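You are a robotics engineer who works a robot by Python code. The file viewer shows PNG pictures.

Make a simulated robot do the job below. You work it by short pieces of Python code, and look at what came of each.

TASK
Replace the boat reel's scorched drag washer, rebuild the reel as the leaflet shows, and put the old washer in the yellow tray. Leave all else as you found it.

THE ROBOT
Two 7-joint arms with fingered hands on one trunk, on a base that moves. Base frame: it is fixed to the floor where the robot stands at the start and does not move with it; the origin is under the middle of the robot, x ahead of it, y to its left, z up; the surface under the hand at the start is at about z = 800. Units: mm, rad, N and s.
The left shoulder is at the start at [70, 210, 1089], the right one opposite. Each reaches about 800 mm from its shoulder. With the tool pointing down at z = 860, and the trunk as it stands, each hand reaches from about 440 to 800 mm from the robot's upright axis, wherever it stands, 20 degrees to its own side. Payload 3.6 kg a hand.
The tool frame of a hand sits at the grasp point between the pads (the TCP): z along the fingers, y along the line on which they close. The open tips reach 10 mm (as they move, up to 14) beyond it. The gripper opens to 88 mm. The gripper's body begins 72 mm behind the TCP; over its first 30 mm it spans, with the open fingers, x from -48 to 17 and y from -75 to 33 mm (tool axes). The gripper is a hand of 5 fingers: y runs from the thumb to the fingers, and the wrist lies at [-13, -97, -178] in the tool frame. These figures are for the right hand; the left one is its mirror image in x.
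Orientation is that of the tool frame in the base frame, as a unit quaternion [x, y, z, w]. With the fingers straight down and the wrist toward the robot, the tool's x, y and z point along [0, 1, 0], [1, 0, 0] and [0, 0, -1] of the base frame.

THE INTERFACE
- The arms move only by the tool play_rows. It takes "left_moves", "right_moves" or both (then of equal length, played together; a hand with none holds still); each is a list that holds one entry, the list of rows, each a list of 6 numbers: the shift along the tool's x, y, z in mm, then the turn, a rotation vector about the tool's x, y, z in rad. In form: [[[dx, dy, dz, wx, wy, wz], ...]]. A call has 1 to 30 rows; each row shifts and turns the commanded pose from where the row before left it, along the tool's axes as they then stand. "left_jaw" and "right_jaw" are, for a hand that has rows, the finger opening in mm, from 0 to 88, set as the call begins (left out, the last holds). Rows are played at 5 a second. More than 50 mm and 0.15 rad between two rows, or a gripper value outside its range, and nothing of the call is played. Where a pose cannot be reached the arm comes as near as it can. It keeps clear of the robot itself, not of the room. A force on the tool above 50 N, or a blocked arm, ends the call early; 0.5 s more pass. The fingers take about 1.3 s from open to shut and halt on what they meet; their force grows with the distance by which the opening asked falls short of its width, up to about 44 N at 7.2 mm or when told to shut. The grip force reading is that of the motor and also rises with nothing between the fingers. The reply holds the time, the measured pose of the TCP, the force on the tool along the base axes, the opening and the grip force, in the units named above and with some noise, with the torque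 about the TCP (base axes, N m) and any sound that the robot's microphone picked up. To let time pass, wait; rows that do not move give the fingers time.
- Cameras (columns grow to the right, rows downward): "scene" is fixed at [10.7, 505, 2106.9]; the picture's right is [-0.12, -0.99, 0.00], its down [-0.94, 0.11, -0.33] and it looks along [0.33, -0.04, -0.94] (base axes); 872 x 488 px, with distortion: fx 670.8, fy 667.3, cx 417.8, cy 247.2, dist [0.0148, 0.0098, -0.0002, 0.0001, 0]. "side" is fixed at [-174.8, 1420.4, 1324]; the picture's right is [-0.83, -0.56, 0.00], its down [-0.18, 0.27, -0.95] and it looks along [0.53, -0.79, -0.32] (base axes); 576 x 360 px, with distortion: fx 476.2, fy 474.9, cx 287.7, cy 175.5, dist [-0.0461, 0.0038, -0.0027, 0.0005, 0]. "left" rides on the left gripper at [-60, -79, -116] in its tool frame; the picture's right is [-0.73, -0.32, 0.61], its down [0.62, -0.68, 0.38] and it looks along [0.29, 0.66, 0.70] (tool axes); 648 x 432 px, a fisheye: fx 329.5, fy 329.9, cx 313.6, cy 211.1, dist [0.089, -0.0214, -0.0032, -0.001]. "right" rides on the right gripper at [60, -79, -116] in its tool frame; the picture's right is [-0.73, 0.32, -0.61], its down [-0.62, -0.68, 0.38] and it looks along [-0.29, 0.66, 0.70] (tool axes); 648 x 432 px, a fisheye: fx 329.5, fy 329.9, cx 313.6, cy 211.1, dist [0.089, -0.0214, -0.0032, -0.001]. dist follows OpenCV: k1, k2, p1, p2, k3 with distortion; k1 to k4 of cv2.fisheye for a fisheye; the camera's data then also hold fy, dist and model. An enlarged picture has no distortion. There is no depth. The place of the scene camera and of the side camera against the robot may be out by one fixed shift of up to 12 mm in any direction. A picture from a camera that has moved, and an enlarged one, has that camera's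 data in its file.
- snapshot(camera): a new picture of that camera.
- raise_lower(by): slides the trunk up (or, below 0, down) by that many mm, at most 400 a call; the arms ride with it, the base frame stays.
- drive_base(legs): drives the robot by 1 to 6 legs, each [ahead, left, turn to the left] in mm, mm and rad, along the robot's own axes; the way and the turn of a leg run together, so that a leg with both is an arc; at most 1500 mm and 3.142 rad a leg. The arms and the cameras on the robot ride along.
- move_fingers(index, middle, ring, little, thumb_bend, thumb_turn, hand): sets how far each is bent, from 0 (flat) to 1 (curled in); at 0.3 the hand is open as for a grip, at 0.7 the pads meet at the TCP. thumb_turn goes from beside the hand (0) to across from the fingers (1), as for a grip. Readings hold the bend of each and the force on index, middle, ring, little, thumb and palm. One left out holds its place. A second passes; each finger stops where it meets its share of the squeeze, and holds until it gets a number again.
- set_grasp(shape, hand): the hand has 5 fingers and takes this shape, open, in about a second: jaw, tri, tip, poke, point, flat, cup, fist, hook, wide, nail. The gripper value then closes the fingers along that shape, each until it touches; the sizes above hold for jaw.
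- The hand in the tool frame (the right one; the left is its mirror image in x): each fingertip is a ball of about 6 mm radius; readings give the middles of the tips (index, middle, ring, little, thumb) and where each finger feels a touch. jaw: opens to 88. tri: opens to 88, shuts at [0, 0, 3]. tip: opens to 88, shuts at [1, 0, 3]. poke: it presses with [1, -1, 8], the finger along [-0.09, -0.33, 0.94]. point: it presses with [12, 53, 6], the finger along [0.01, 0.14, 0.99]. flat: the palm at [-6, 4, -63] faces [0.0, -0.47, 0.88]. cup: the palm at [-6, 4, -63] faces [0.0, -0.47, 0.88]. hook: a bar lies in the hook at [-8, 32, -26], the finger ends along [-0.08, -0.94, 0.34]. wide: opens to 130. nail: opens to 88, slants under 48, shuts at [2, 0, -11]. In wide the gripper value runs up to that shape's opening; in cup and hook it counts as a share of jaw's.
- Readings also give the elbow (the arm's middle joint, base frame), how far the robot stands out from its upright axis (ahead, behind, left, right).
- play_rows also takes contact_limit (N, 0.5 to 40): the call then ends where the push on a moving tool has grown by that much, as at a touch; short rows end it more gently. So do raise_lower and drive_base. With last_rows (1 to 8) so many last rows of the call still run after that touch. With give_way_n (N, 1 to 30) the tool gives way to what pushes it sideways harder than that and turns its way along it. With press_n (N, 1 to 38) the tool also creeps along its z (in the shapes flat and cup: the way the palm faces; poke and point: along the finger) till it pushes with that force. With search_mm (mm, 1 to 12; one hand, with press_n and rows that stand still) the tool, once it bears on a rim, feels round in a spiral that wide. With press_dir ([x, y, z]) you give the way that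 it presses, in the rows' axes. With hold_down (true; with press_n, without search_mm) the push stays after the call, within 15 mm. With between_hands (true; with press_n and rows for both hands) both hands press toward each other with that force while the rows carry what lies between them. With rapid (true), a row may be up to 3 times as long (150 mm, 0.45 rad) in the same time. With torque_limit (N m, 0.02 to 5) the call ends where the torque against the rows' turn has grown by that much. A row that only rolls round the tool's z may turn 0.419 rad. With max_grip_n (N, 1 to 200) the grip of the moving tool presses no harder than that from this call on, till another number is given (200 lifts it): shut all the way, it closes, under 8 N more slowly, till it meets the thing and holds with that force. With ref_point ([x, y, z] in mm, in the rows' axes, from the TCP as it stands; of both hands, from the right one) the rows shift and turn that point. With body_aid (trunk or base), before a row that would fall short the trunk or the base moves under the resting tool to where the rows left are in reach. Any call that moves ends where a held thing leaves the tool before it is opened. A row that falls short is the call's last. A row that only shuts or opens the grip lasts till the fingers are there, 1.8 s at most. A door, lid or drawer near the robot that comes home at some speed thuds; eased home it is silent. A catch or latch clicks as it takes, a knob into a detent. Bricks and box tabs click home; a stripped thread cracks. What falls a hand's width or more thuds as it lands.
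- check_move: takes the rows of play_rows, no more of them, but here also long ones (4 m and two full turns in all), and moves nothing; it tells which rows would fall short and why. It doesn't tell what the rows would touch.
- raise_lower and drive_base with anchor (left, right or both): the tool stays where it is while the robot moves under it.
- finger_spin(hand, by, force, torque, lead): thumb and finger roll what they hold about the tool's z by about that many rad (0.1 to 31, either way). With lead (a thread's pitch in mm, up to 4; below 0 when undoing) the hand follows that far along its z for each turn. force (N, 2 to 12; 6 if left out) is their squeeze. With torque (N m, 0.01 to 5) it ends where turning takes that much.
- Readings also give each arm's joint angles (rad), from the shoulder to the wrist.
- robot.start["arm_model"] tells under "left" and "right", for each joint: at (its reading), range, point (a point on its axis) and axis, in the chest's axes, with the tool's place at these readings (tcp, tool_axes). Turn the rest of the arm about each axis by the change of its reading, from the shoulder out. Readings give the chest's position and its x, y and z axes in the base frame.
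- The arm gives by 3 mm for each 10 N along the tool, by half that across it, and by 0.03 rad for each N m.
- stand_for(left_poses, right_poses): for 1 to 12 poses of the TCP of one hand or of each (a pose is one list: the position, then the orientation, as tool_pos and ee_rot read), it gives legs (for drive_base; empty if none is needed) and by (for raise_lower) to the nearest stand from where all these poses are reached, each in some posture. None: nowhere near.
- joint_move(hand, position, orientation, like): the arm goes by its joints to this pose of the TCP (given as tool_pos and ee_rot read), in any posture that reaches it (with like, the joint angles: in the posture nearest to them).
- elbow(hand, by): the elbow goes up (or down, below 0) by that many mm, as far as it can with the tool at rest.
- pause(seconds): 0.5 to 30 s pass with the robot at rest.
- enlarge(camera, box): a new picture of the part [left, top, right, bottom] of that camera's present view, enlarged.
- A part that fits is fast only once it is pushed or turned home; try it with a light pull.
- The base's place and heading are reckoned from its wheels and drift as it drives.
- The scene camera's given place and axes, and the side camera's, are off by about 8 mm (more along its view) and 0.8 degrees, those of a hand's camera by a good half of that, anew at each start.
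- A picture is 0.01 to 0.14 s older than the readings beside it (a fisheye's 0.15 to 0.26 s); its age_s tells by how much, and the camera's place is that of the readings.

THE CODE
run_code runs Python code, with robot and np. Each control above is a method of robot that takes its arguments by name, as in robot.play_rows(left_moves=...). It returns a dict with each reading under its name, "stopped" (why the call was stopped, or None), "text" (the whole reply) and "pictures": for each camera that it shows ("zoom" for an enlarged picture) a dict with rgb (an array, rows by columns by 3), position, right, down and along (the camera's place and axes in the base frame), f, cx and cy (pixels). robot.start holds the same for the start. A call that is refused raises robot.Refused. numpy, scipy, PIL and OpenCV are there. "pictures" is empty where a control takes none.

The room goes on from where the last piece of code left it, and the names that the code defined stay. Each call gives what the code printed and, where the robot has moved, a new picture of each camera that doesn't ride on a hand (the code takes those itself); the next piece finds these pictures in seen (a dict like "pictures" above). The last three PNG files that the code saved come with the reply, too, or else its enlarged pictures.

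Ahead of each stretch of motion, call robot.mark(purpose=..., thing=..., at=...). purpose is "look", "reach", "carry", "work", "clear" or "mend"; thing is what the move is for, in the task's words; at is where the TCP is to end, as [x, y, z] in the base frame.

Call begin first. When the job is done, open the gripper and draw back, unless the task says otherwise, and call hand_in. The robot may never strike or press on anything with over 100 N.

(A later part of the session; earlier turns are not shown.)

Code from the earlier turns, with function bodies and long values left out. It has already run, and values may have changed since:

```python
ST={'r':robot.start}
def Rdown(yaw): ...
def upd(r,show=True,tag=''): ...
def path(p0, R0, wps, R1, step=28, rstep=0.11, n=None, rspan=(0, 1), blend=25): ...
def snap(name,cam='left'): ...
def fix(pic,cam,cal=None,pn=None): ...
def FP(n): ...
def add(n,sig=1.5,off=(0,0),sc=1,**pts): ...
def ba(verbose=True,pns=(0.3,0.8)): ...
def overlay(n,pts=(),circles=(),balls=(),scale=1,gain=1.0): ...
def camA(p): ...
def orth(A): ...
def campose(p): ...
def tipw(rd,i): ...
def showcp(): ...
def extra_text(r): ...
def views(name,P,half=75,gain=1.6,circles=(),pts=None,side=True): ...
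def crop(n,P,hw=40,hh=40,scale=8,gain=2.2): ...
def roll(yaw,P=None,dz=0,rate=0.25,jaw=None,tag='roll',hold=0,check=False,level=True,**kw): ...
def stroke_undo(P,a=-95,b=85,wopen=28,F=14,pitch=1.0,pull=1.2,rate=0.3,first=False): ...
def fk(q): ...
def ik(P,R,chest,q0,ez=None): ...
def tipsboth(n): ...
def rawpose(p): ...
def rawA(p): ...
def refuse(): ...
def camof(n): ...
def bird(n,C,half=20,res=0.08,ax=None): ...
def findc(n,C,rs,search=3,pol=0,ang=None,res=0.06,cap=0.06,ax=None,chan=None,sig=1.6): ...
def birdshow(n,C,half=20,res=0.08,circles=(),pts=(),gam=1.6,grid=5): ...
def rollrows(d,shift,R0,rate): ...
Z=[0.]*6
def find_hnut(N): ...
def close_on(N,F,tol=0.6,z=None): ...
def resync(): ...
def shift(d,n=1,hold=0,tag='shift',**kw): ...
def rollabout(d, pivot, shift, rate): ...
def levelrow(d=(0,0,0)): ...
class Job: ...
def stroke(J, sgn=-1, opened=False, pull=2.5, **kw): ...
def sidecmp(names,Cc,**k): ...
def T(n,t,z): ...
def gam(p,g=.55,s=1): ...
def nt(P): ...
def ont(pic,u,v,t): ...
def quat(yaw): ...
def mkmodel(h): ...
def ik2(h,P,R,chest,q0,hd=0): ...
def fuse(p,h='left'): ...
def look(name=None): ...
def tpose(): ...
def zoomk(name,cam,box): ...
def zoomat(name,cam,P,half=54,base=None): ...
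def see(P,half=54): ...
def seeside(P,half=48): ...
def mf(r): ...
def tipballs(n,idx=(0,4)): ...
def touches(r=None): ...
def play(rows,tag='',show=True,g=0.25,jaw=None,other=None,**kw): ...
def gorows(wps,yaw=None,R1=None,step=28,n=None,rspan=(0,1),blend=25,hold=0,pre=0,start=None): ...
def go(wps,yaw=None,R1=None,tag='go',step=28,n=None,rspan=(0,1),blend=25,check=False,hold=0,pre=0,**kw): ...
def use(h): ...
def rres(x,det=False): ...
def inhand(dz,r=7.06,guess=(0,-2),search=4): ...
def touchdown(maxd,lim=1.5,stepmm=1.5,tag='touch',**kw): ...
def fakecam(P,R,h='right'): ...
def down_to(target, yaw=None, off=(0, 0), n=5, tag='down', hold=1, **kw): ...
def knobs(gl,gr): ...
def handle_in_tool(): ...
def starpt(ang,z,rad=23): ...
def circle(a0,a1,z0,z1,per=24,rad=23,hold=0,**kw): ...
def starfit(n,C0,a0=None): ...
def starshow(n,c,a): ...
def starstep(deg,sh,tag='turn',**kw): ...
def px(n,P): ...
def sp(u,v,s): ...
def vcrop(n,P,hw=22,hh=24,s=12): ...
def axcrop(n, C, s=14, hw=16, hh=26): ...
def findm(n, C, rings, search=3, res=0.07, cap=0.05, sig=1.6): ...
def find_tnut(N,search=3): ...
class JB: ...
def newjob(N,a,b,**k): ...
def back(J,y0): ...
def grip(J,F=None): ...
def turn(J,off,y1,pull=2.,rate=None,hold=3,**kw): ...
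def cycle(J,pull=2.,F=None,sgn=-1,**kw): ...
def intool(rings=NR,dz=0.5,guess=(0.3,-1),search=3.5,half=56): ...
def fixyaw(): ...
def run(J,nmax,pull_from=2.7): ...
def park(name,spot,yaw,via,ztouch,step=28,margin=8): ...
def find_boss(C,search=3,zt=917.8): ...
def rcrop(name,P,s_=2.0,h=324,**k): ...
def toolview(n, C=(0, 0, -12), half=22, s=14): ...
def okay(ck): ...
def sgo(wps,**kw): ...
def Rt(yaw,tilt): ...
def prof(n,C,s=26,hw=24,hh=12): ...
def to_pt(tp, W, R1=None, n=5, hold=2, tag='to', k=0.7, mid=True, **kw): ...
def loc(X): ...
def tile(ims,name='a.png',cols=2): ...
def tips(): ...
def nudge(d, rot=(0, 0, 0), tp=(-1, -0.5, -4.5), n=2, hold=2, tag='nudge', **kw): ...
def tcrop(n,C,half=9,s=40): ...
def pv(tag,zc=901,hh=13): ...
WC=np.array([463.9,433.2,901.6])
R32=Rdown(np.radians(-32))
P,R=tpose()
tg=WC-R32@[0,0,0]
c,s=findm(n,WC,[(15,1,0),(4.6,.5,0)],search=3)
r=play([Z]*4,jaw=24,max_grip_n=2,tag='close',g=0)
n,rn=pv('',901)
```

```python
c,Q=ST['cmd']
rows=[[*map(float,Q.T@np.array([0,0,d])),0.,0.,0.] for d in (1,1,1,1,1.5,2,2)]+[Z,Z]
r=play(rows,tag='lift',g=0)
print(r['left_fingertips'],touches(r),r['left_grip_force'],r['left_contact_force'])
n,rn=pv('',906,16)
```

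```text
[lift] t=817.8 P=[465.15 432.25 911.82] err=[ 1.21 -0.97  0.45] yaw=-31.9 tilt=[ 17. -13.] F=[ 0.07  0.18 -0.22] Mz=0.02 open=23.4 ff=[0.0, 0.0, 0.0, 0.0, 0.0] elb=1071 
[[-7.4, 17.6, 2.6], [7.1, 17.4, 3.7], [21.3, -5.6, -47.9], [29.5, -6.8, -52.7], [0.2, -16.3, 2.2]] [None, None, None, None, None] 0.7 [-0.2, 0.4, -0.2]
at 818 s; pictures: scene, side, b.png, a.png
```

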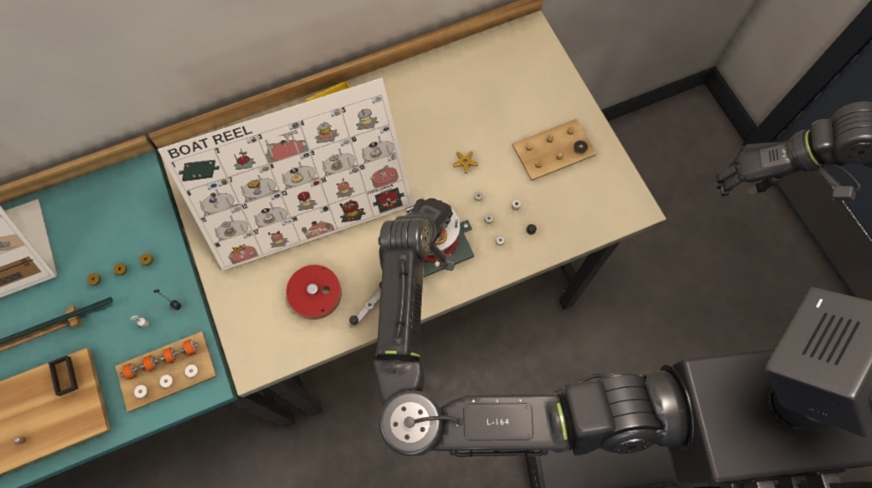

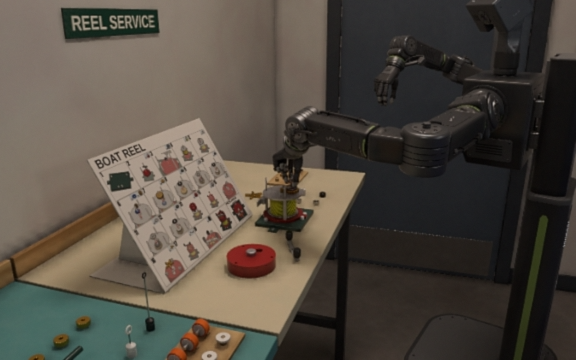

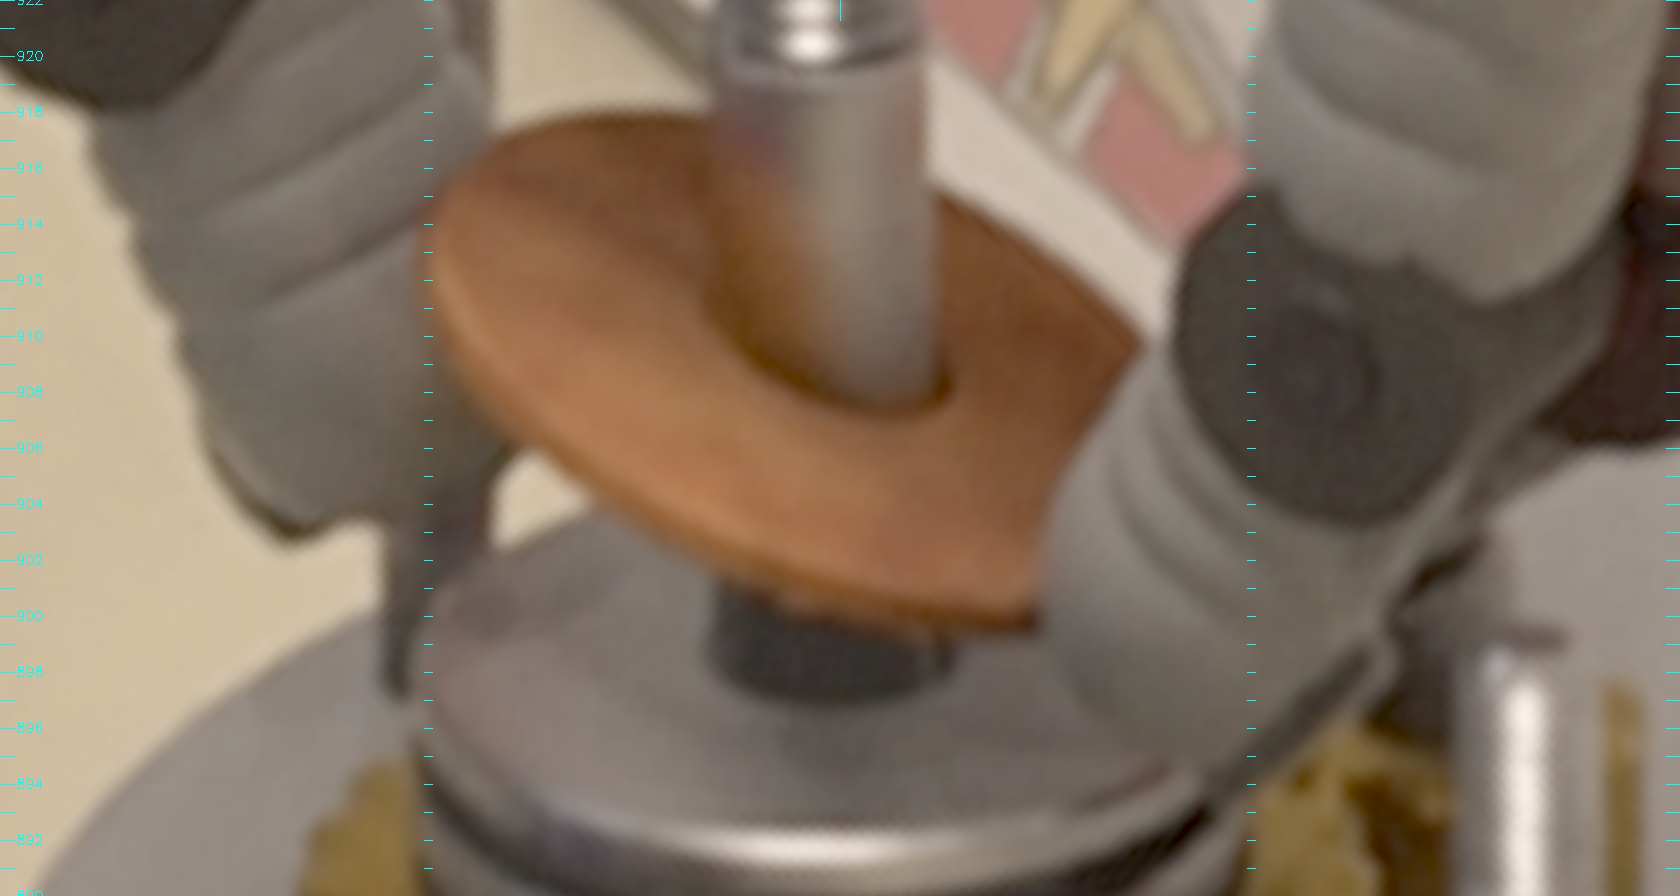

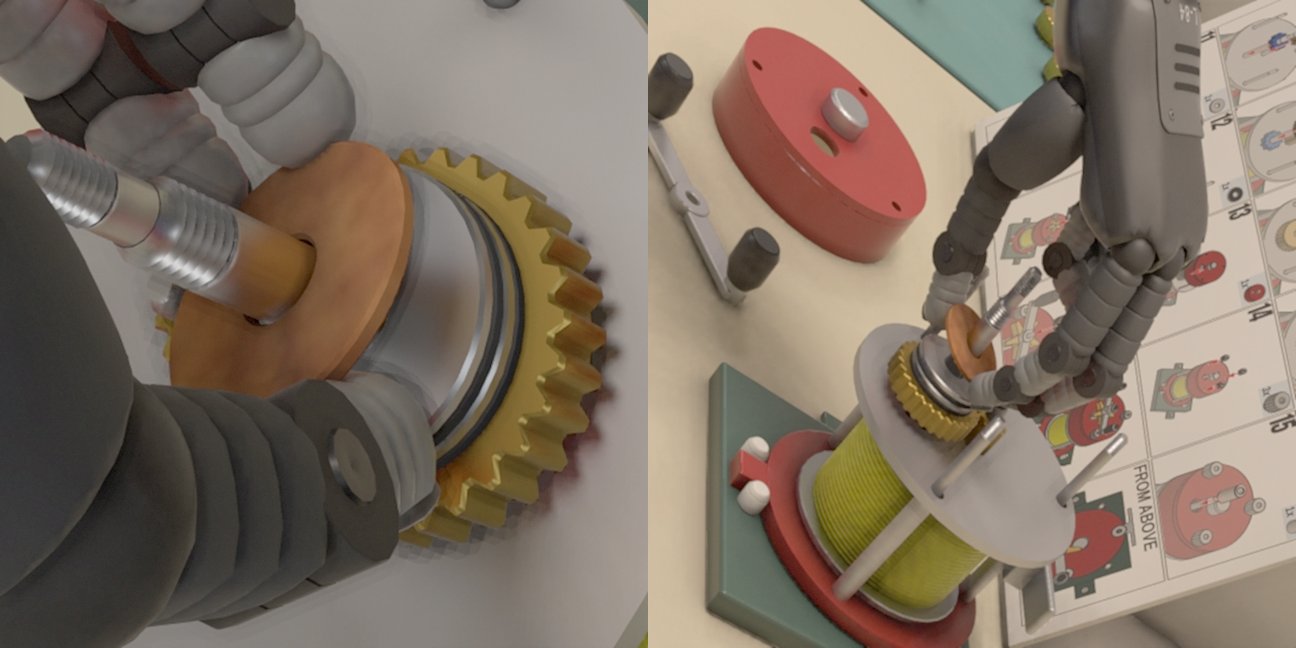

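```python
robot.mark(purpose='mend',thing='scorched drag washer',at=[464.3,433.1,901.2])
P,R=tpose()
r=nudge([-0.4,0.4,-4.5],n=2,hold=0,g=0,show=False)
c_,Q=ST['cmd']
r=nudge([0,0,901.0-c_[2]],rot=(0.022,0,0),tp=(0,0,3),n=3,hold=2,g=0,jaw=33)
print(r['left_fingertips'])
n,rn=pv('',901)
c,s=findm(n,WC,[(15,1,0),(4.6,.5,0)],search=3);print(c,s,loc(c))
```

```text
[nudge] t=819.9 P=[464.32 433.88 901.17] err=[0.73 0.3  0.17] yaw=-31.9 tilt=[1. 4.] F=[-0.03  0.42 -0.09] Mz=-0.05 open=32.8 ff=[0.1, 0.0, 0.1, 0.0, 0.0] elb=1079 
[[-8.2, 21.6, 2.7], [6.4, 22.3, 2.8], [20.9, -6.3, -47.1], [29.4, -7.5, -51.6], [0.0, -23.0, 1.8]]
[464.42 433.31 901.6 ] 0.76 [-0.43  0.39 -0.43]
at 820 s; pictures: scene, side, b.png, a.png
```

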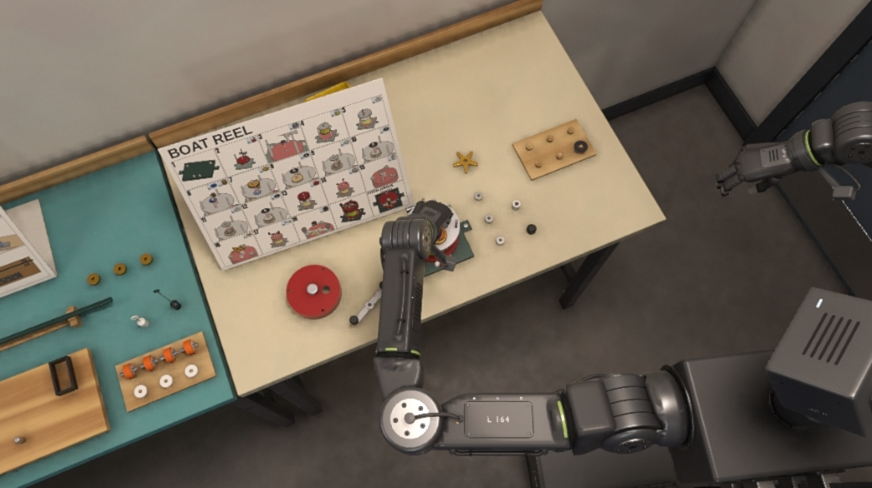

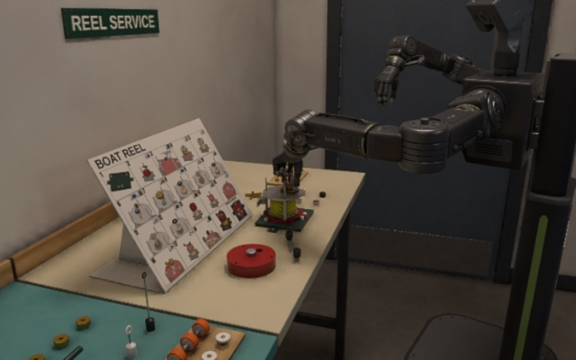

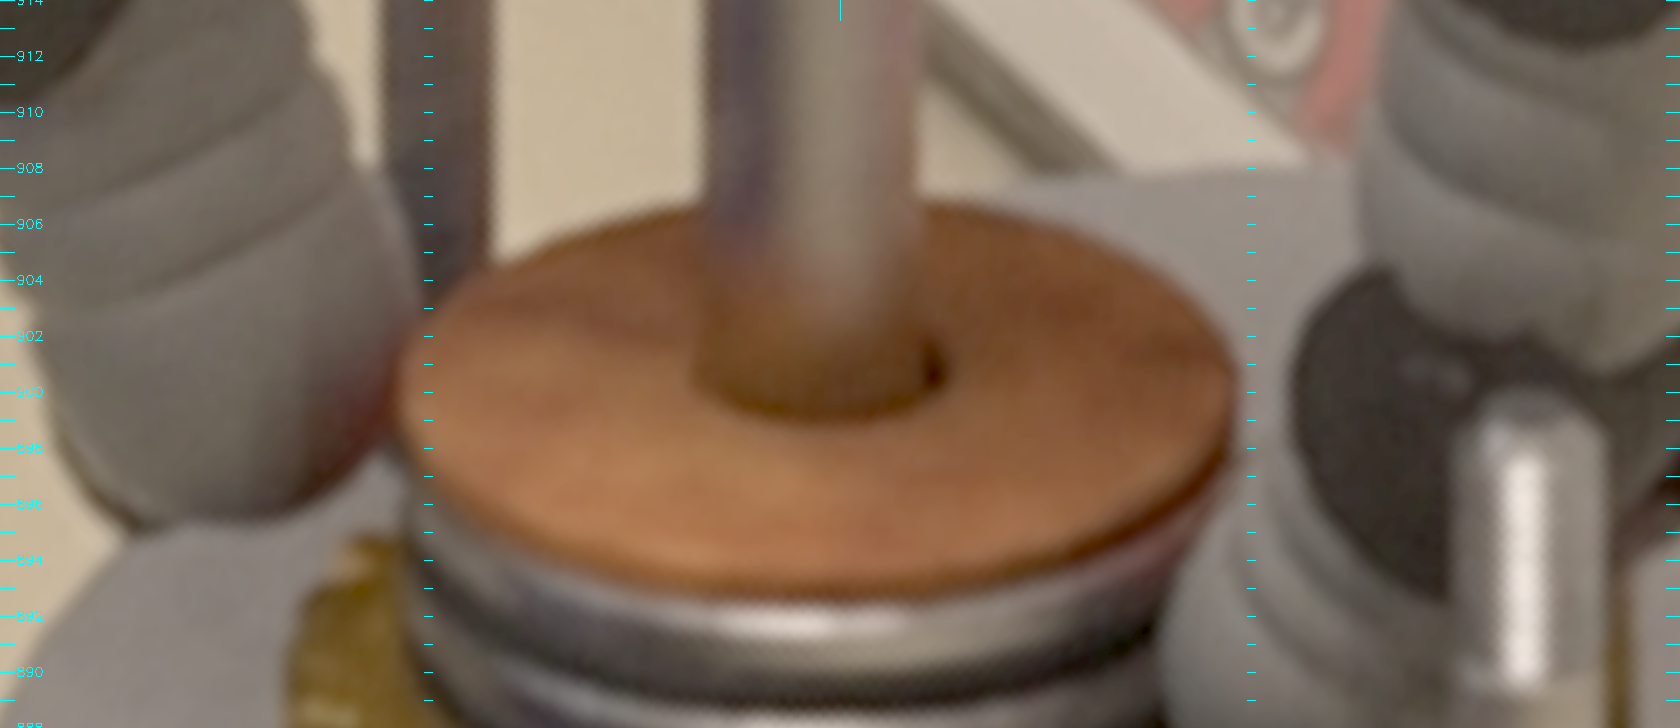

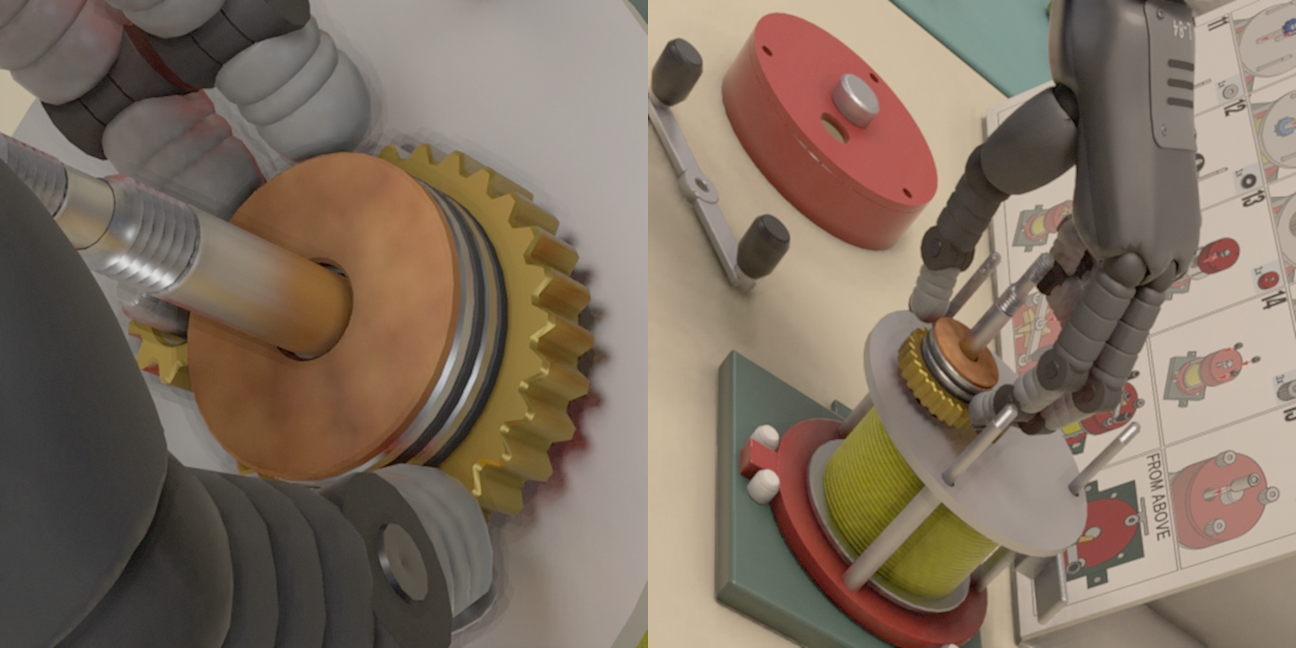

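```python
robot.mark(purpose='work',thing='scorched drag washer',at=[464.3,433.5,901.2])
r=play([Z]*3,jaw=26.5,max_grip_n=1,tag='close',g=0)
print(r['left_fingertips'],touches(r),r['left_grip_force'],r['left_contact_force'])
n,rn=pv('',901)
```

```text
[close] t=821.7 P=[464.56 433.82 901.4 ] err=[0.96 0.24 0.4 ] yaw=-31.9 tilt=[3. 3.] F=[ 0.18 -0.09  0.12] Mz=-0.05 open=29.2 ff=[0.0, 0.3, 0.1, 0.1, 0.0] elb=1079 
[[-8.2, 18.8, 3.5], [7.5, 19.0, 3.1], [20.6, -5.9, -47.9], [31.1, -7.2, -53.2], [0.2, -21.0, 2.5]] [None, None, None, None, None] 0.3 [0.6, -0.9, -0.1]
at 822 s; pictures: scene, side, b.png, a.png
```

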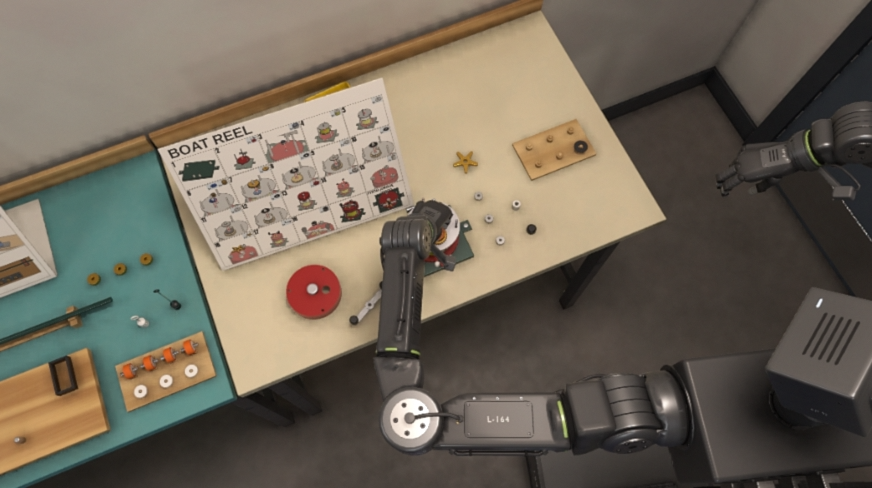

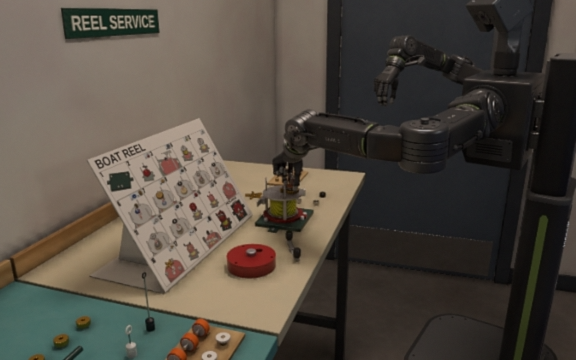

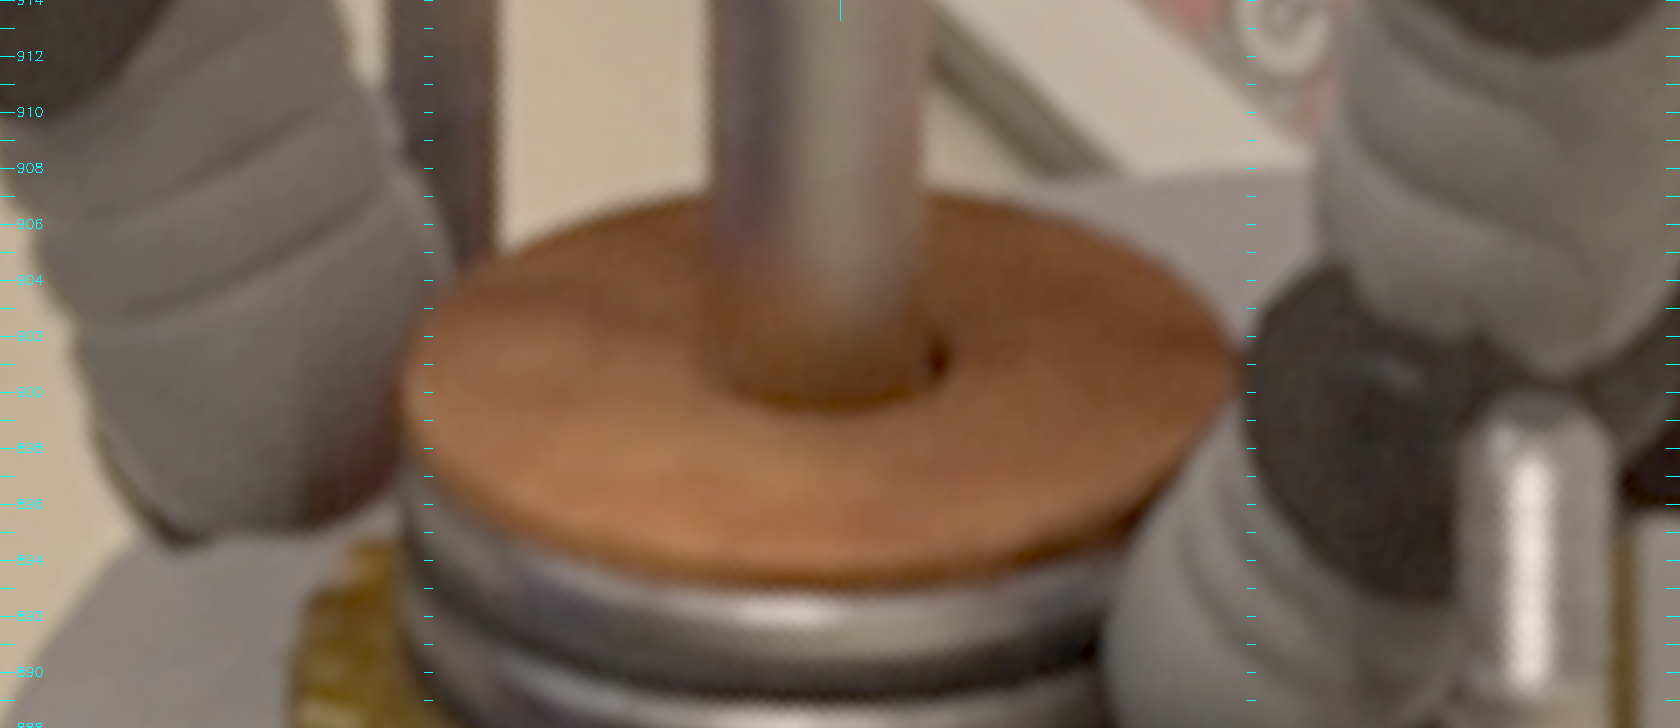

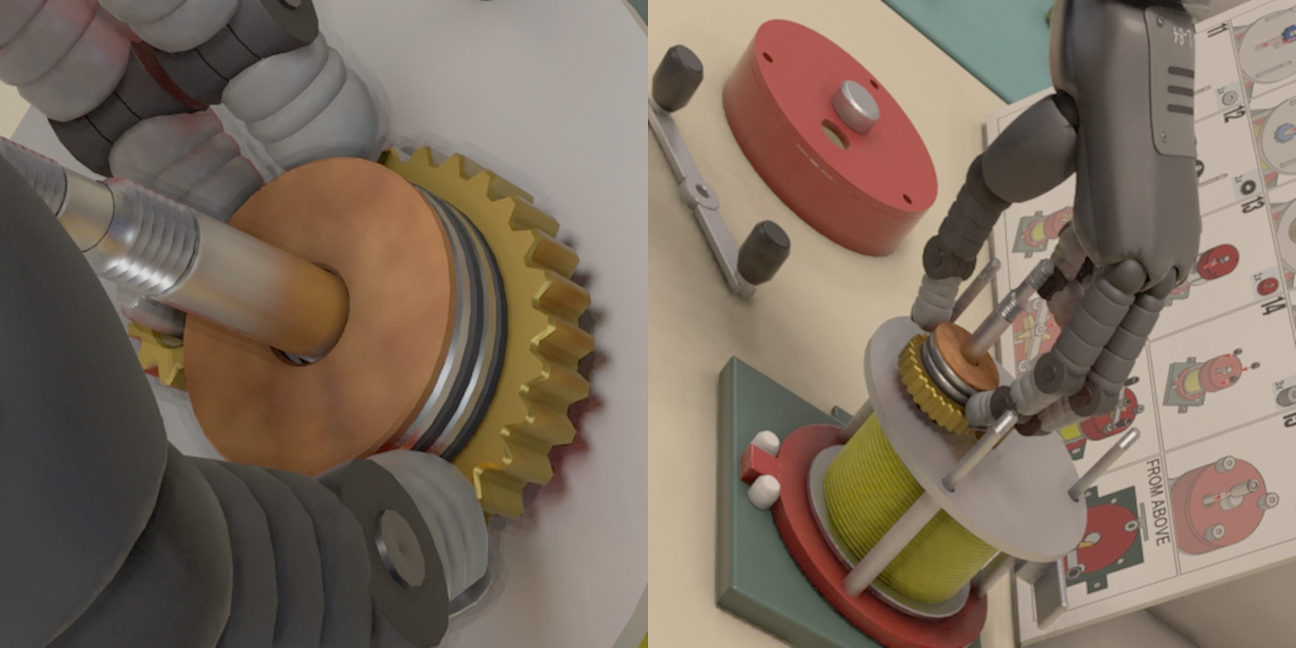

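```python
c,Q=ST['cmd']
rows=[Z]+[[*map(float,Q.T@np.array([0,0,d])),0.,0.,0.] for d in (.7,.7,.7,1,1)]+[Z,Z]
r=play(rows,tag='lift',g=0)
print(r['left_fingertips'],touches(r),r['left_grip_force'],r['left_contact_force'])
n,rn=pv('',903)
```

```text
[lift] t=823.5 P=[464.84 433.59 905.22] err=[1.25 0.01 0.12] yaw=-31.9 tilt=[3. 3.] F=[-0.11  0.07  0.25] Mz=0.0 open=28.3 ff=[0.1, 0.1, 0.1, 0.0, 0.0] elb=1079 
[[-8.2, 18.8, 3.5], [7.5, 19.0, 3.1], [20.6, -5.9, -47.9], [31.1, -7.2, -53.2], [0.2, -21.0, 2.5]] [None, None, None, None, None] 1.5 [-0.5, -0.2, 0.2]
at 823 s; pictures: scene, side, b.png, a.png
```

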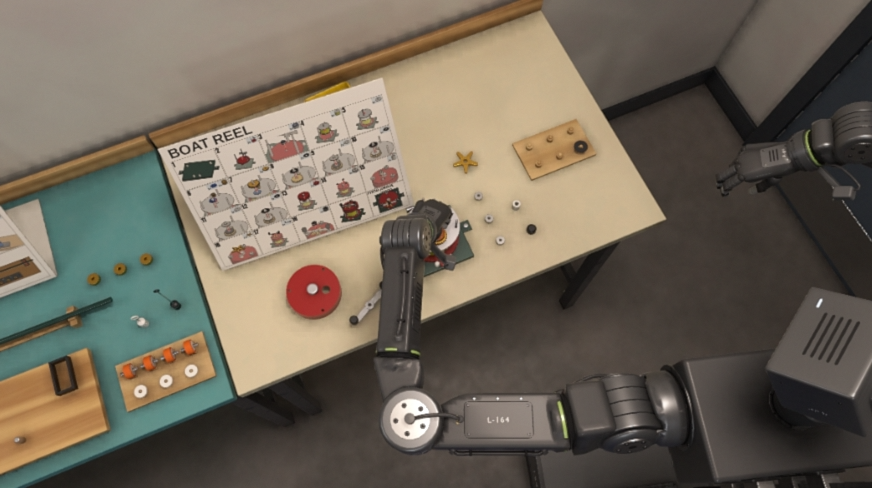

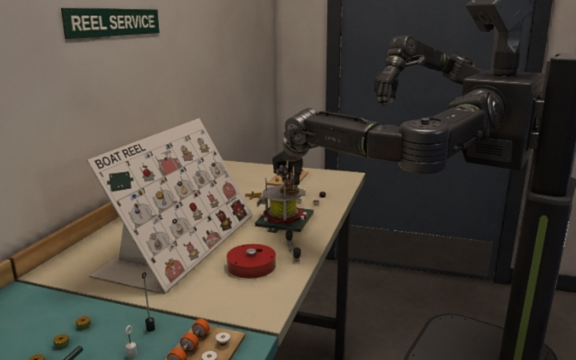

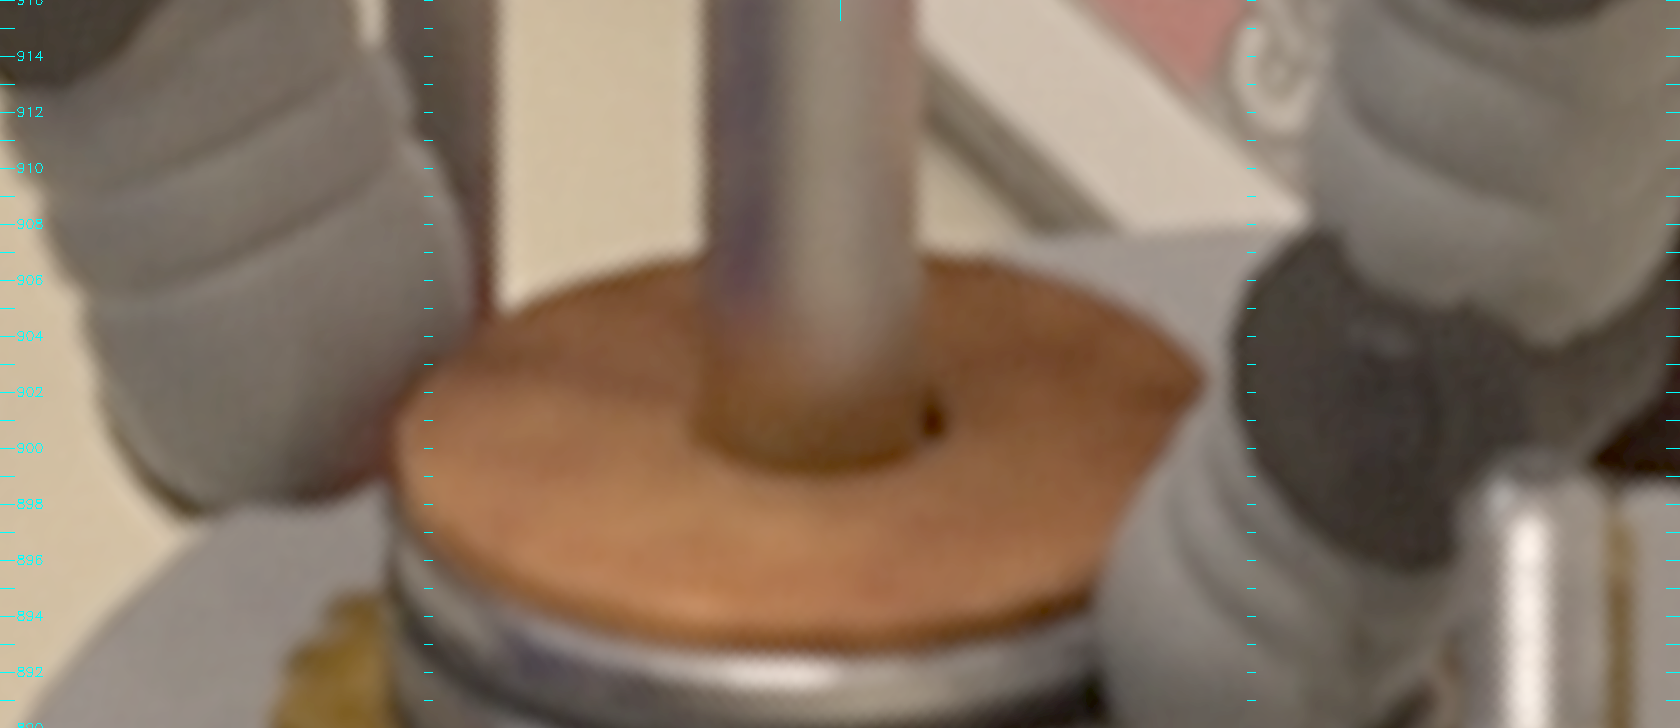

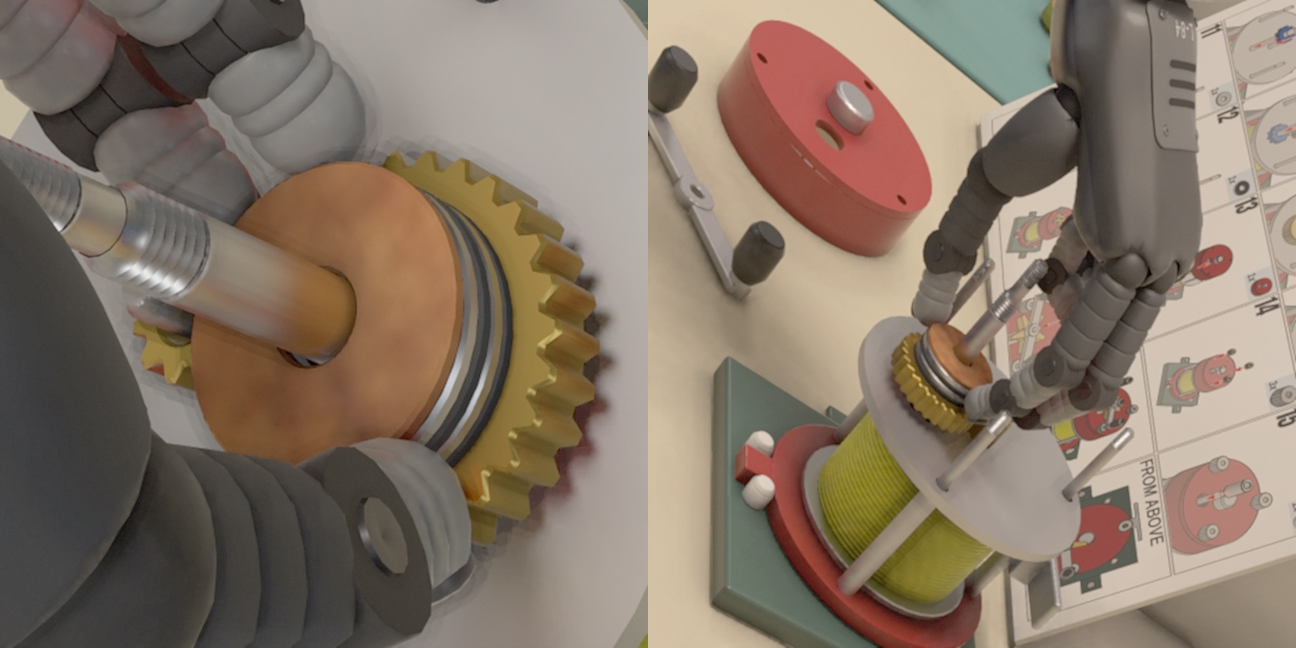

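```python
robot.mark(purpose='mend',thing='scorched drag washer',at=[464.3,433.5,901.0])
r=nudge([-0.4,0,-4.3],n=2,hold=2,g=0,jaw=32)
robot.mark(purpose='work',thing='scorched drag washer',at=[464.3,433.5,901.0])
r=play([Z]*5,jaw=26,max_grip_n=2.5,tag='close',g=0)
print(r['left_fingertips'],touches(r),r['left_grip_force'],r['left_contact_force'])
n,rn=pv('',901)
```

```text
[nudge] t=824.4 P=[464.56 432.83 901.5 ] err=[ 1.36 -0.75  0.7 ] yaw=-31.9 tilt=[3. 3.] F=[-0.26 -0.05  0.  ] Mz=0.01 open=31.7 ff=[0.0, 0.0, 0.0, 0.0, 0.0] elb=1082 
[close] t=825.7 P=[464.69 432.74 901.93] err=[ 1.49 -0.84  1.13] yaw=-31.9 tilt=[3. 3.] F=[ 0.08 -0.28  0.9 ] Mz=0.01 open=28.0 ff=[0.1, 0.8, 0.0, 0.0, 0.0] elb=1082 
[[-8.3, 19.7, 3.1], [6.8, 18.5, 3.1], [19.5, -6.4, -49.3], [30.3, -6.7, -55.3], [0.0, -20.2, 2.1]] [None, [4.1, 17.3, 8.8], None, None, None] 2.5 [-0.3, 0.1, 0.3]
at 826 s; pictures: scene, side, b.png, a.png
```

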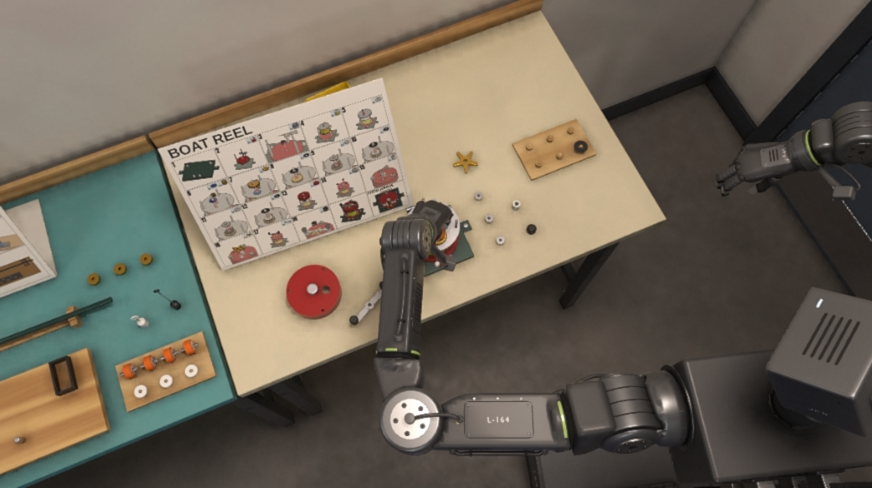

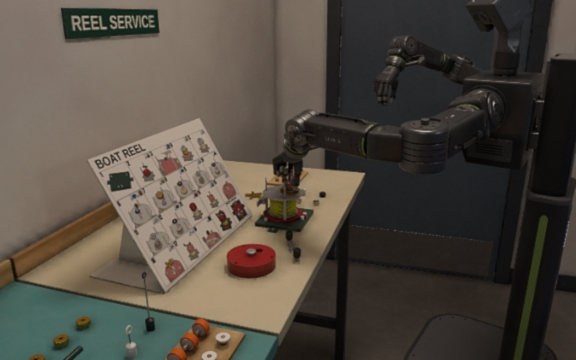

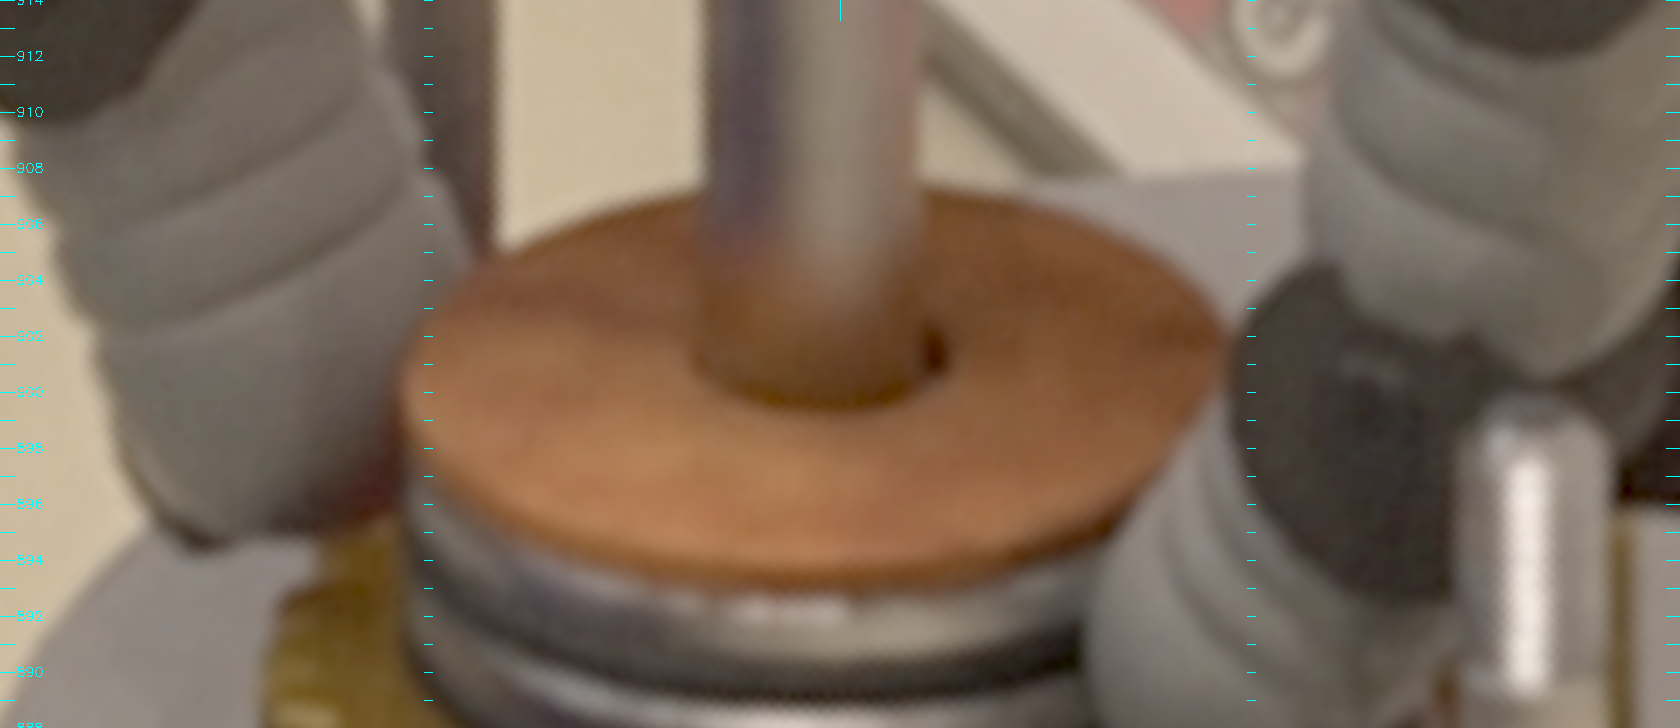

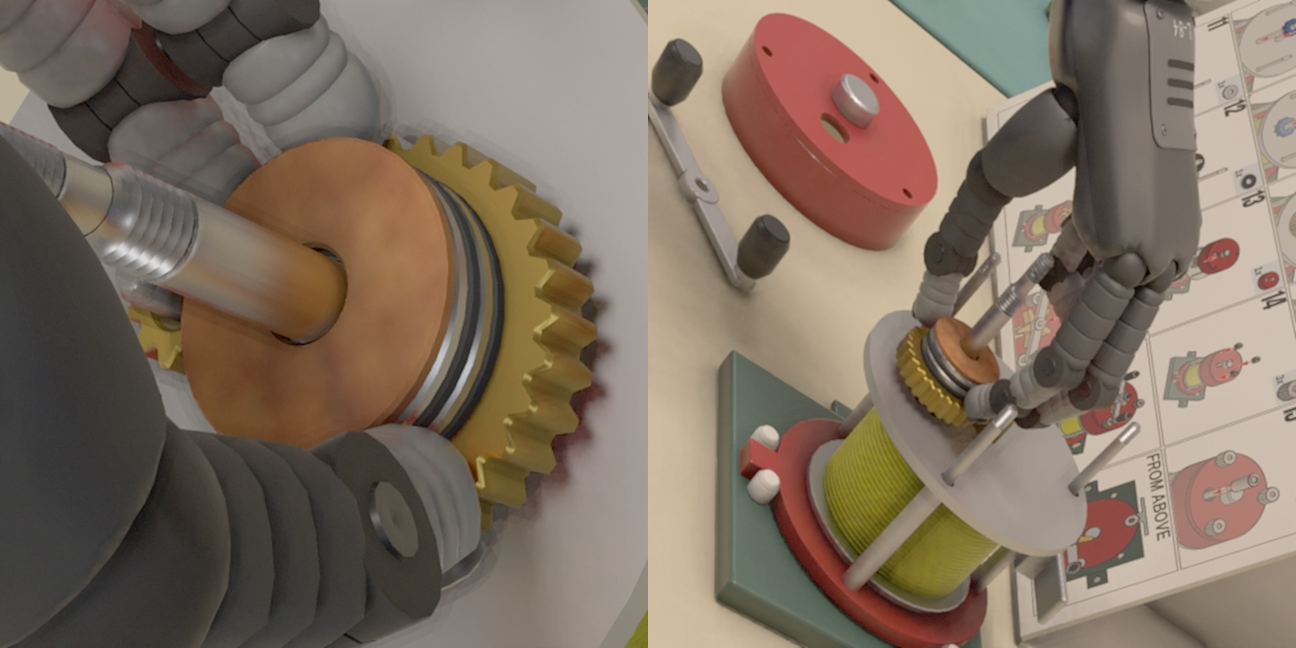

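```python
c,Q=ST['cmd']
rows=[[*map(float,Q.T@np.array([0,0,d])),0.,0.,0.] for d in (.6,.6)]+[Z]*3
r=play(rows,tag='lift',g=0)
print(r['left_fingertips'],touches(r),r['left_grip_force'],r['left_contact_force'])
n,rn=pv('',901)
```

```text
[lift] t=826.9 P=[463.98 432.95 904.38] err=[ 0.79 -0.63  2.38] yaw=-31.9 tilt=[3. 4.] F=[-0.27  0.14  3.44] Mz=-0.01 open=26.8 ff=[0.0, 0.1, 0.0, 0.0, 0.0] elb=1084 
[[-7.5, 16.3, 3.0], [7.5, 16.6, 3.2], [20.4, -5.8, -49.7], [30.1, -5.6, -55.5], [0.2, -16.9, 1.1]] [None, None, None, None, None] 3.0 [0.4, -0.5, 4.2]
at 829 s; pictures: scene, side, b.png, a.png
```

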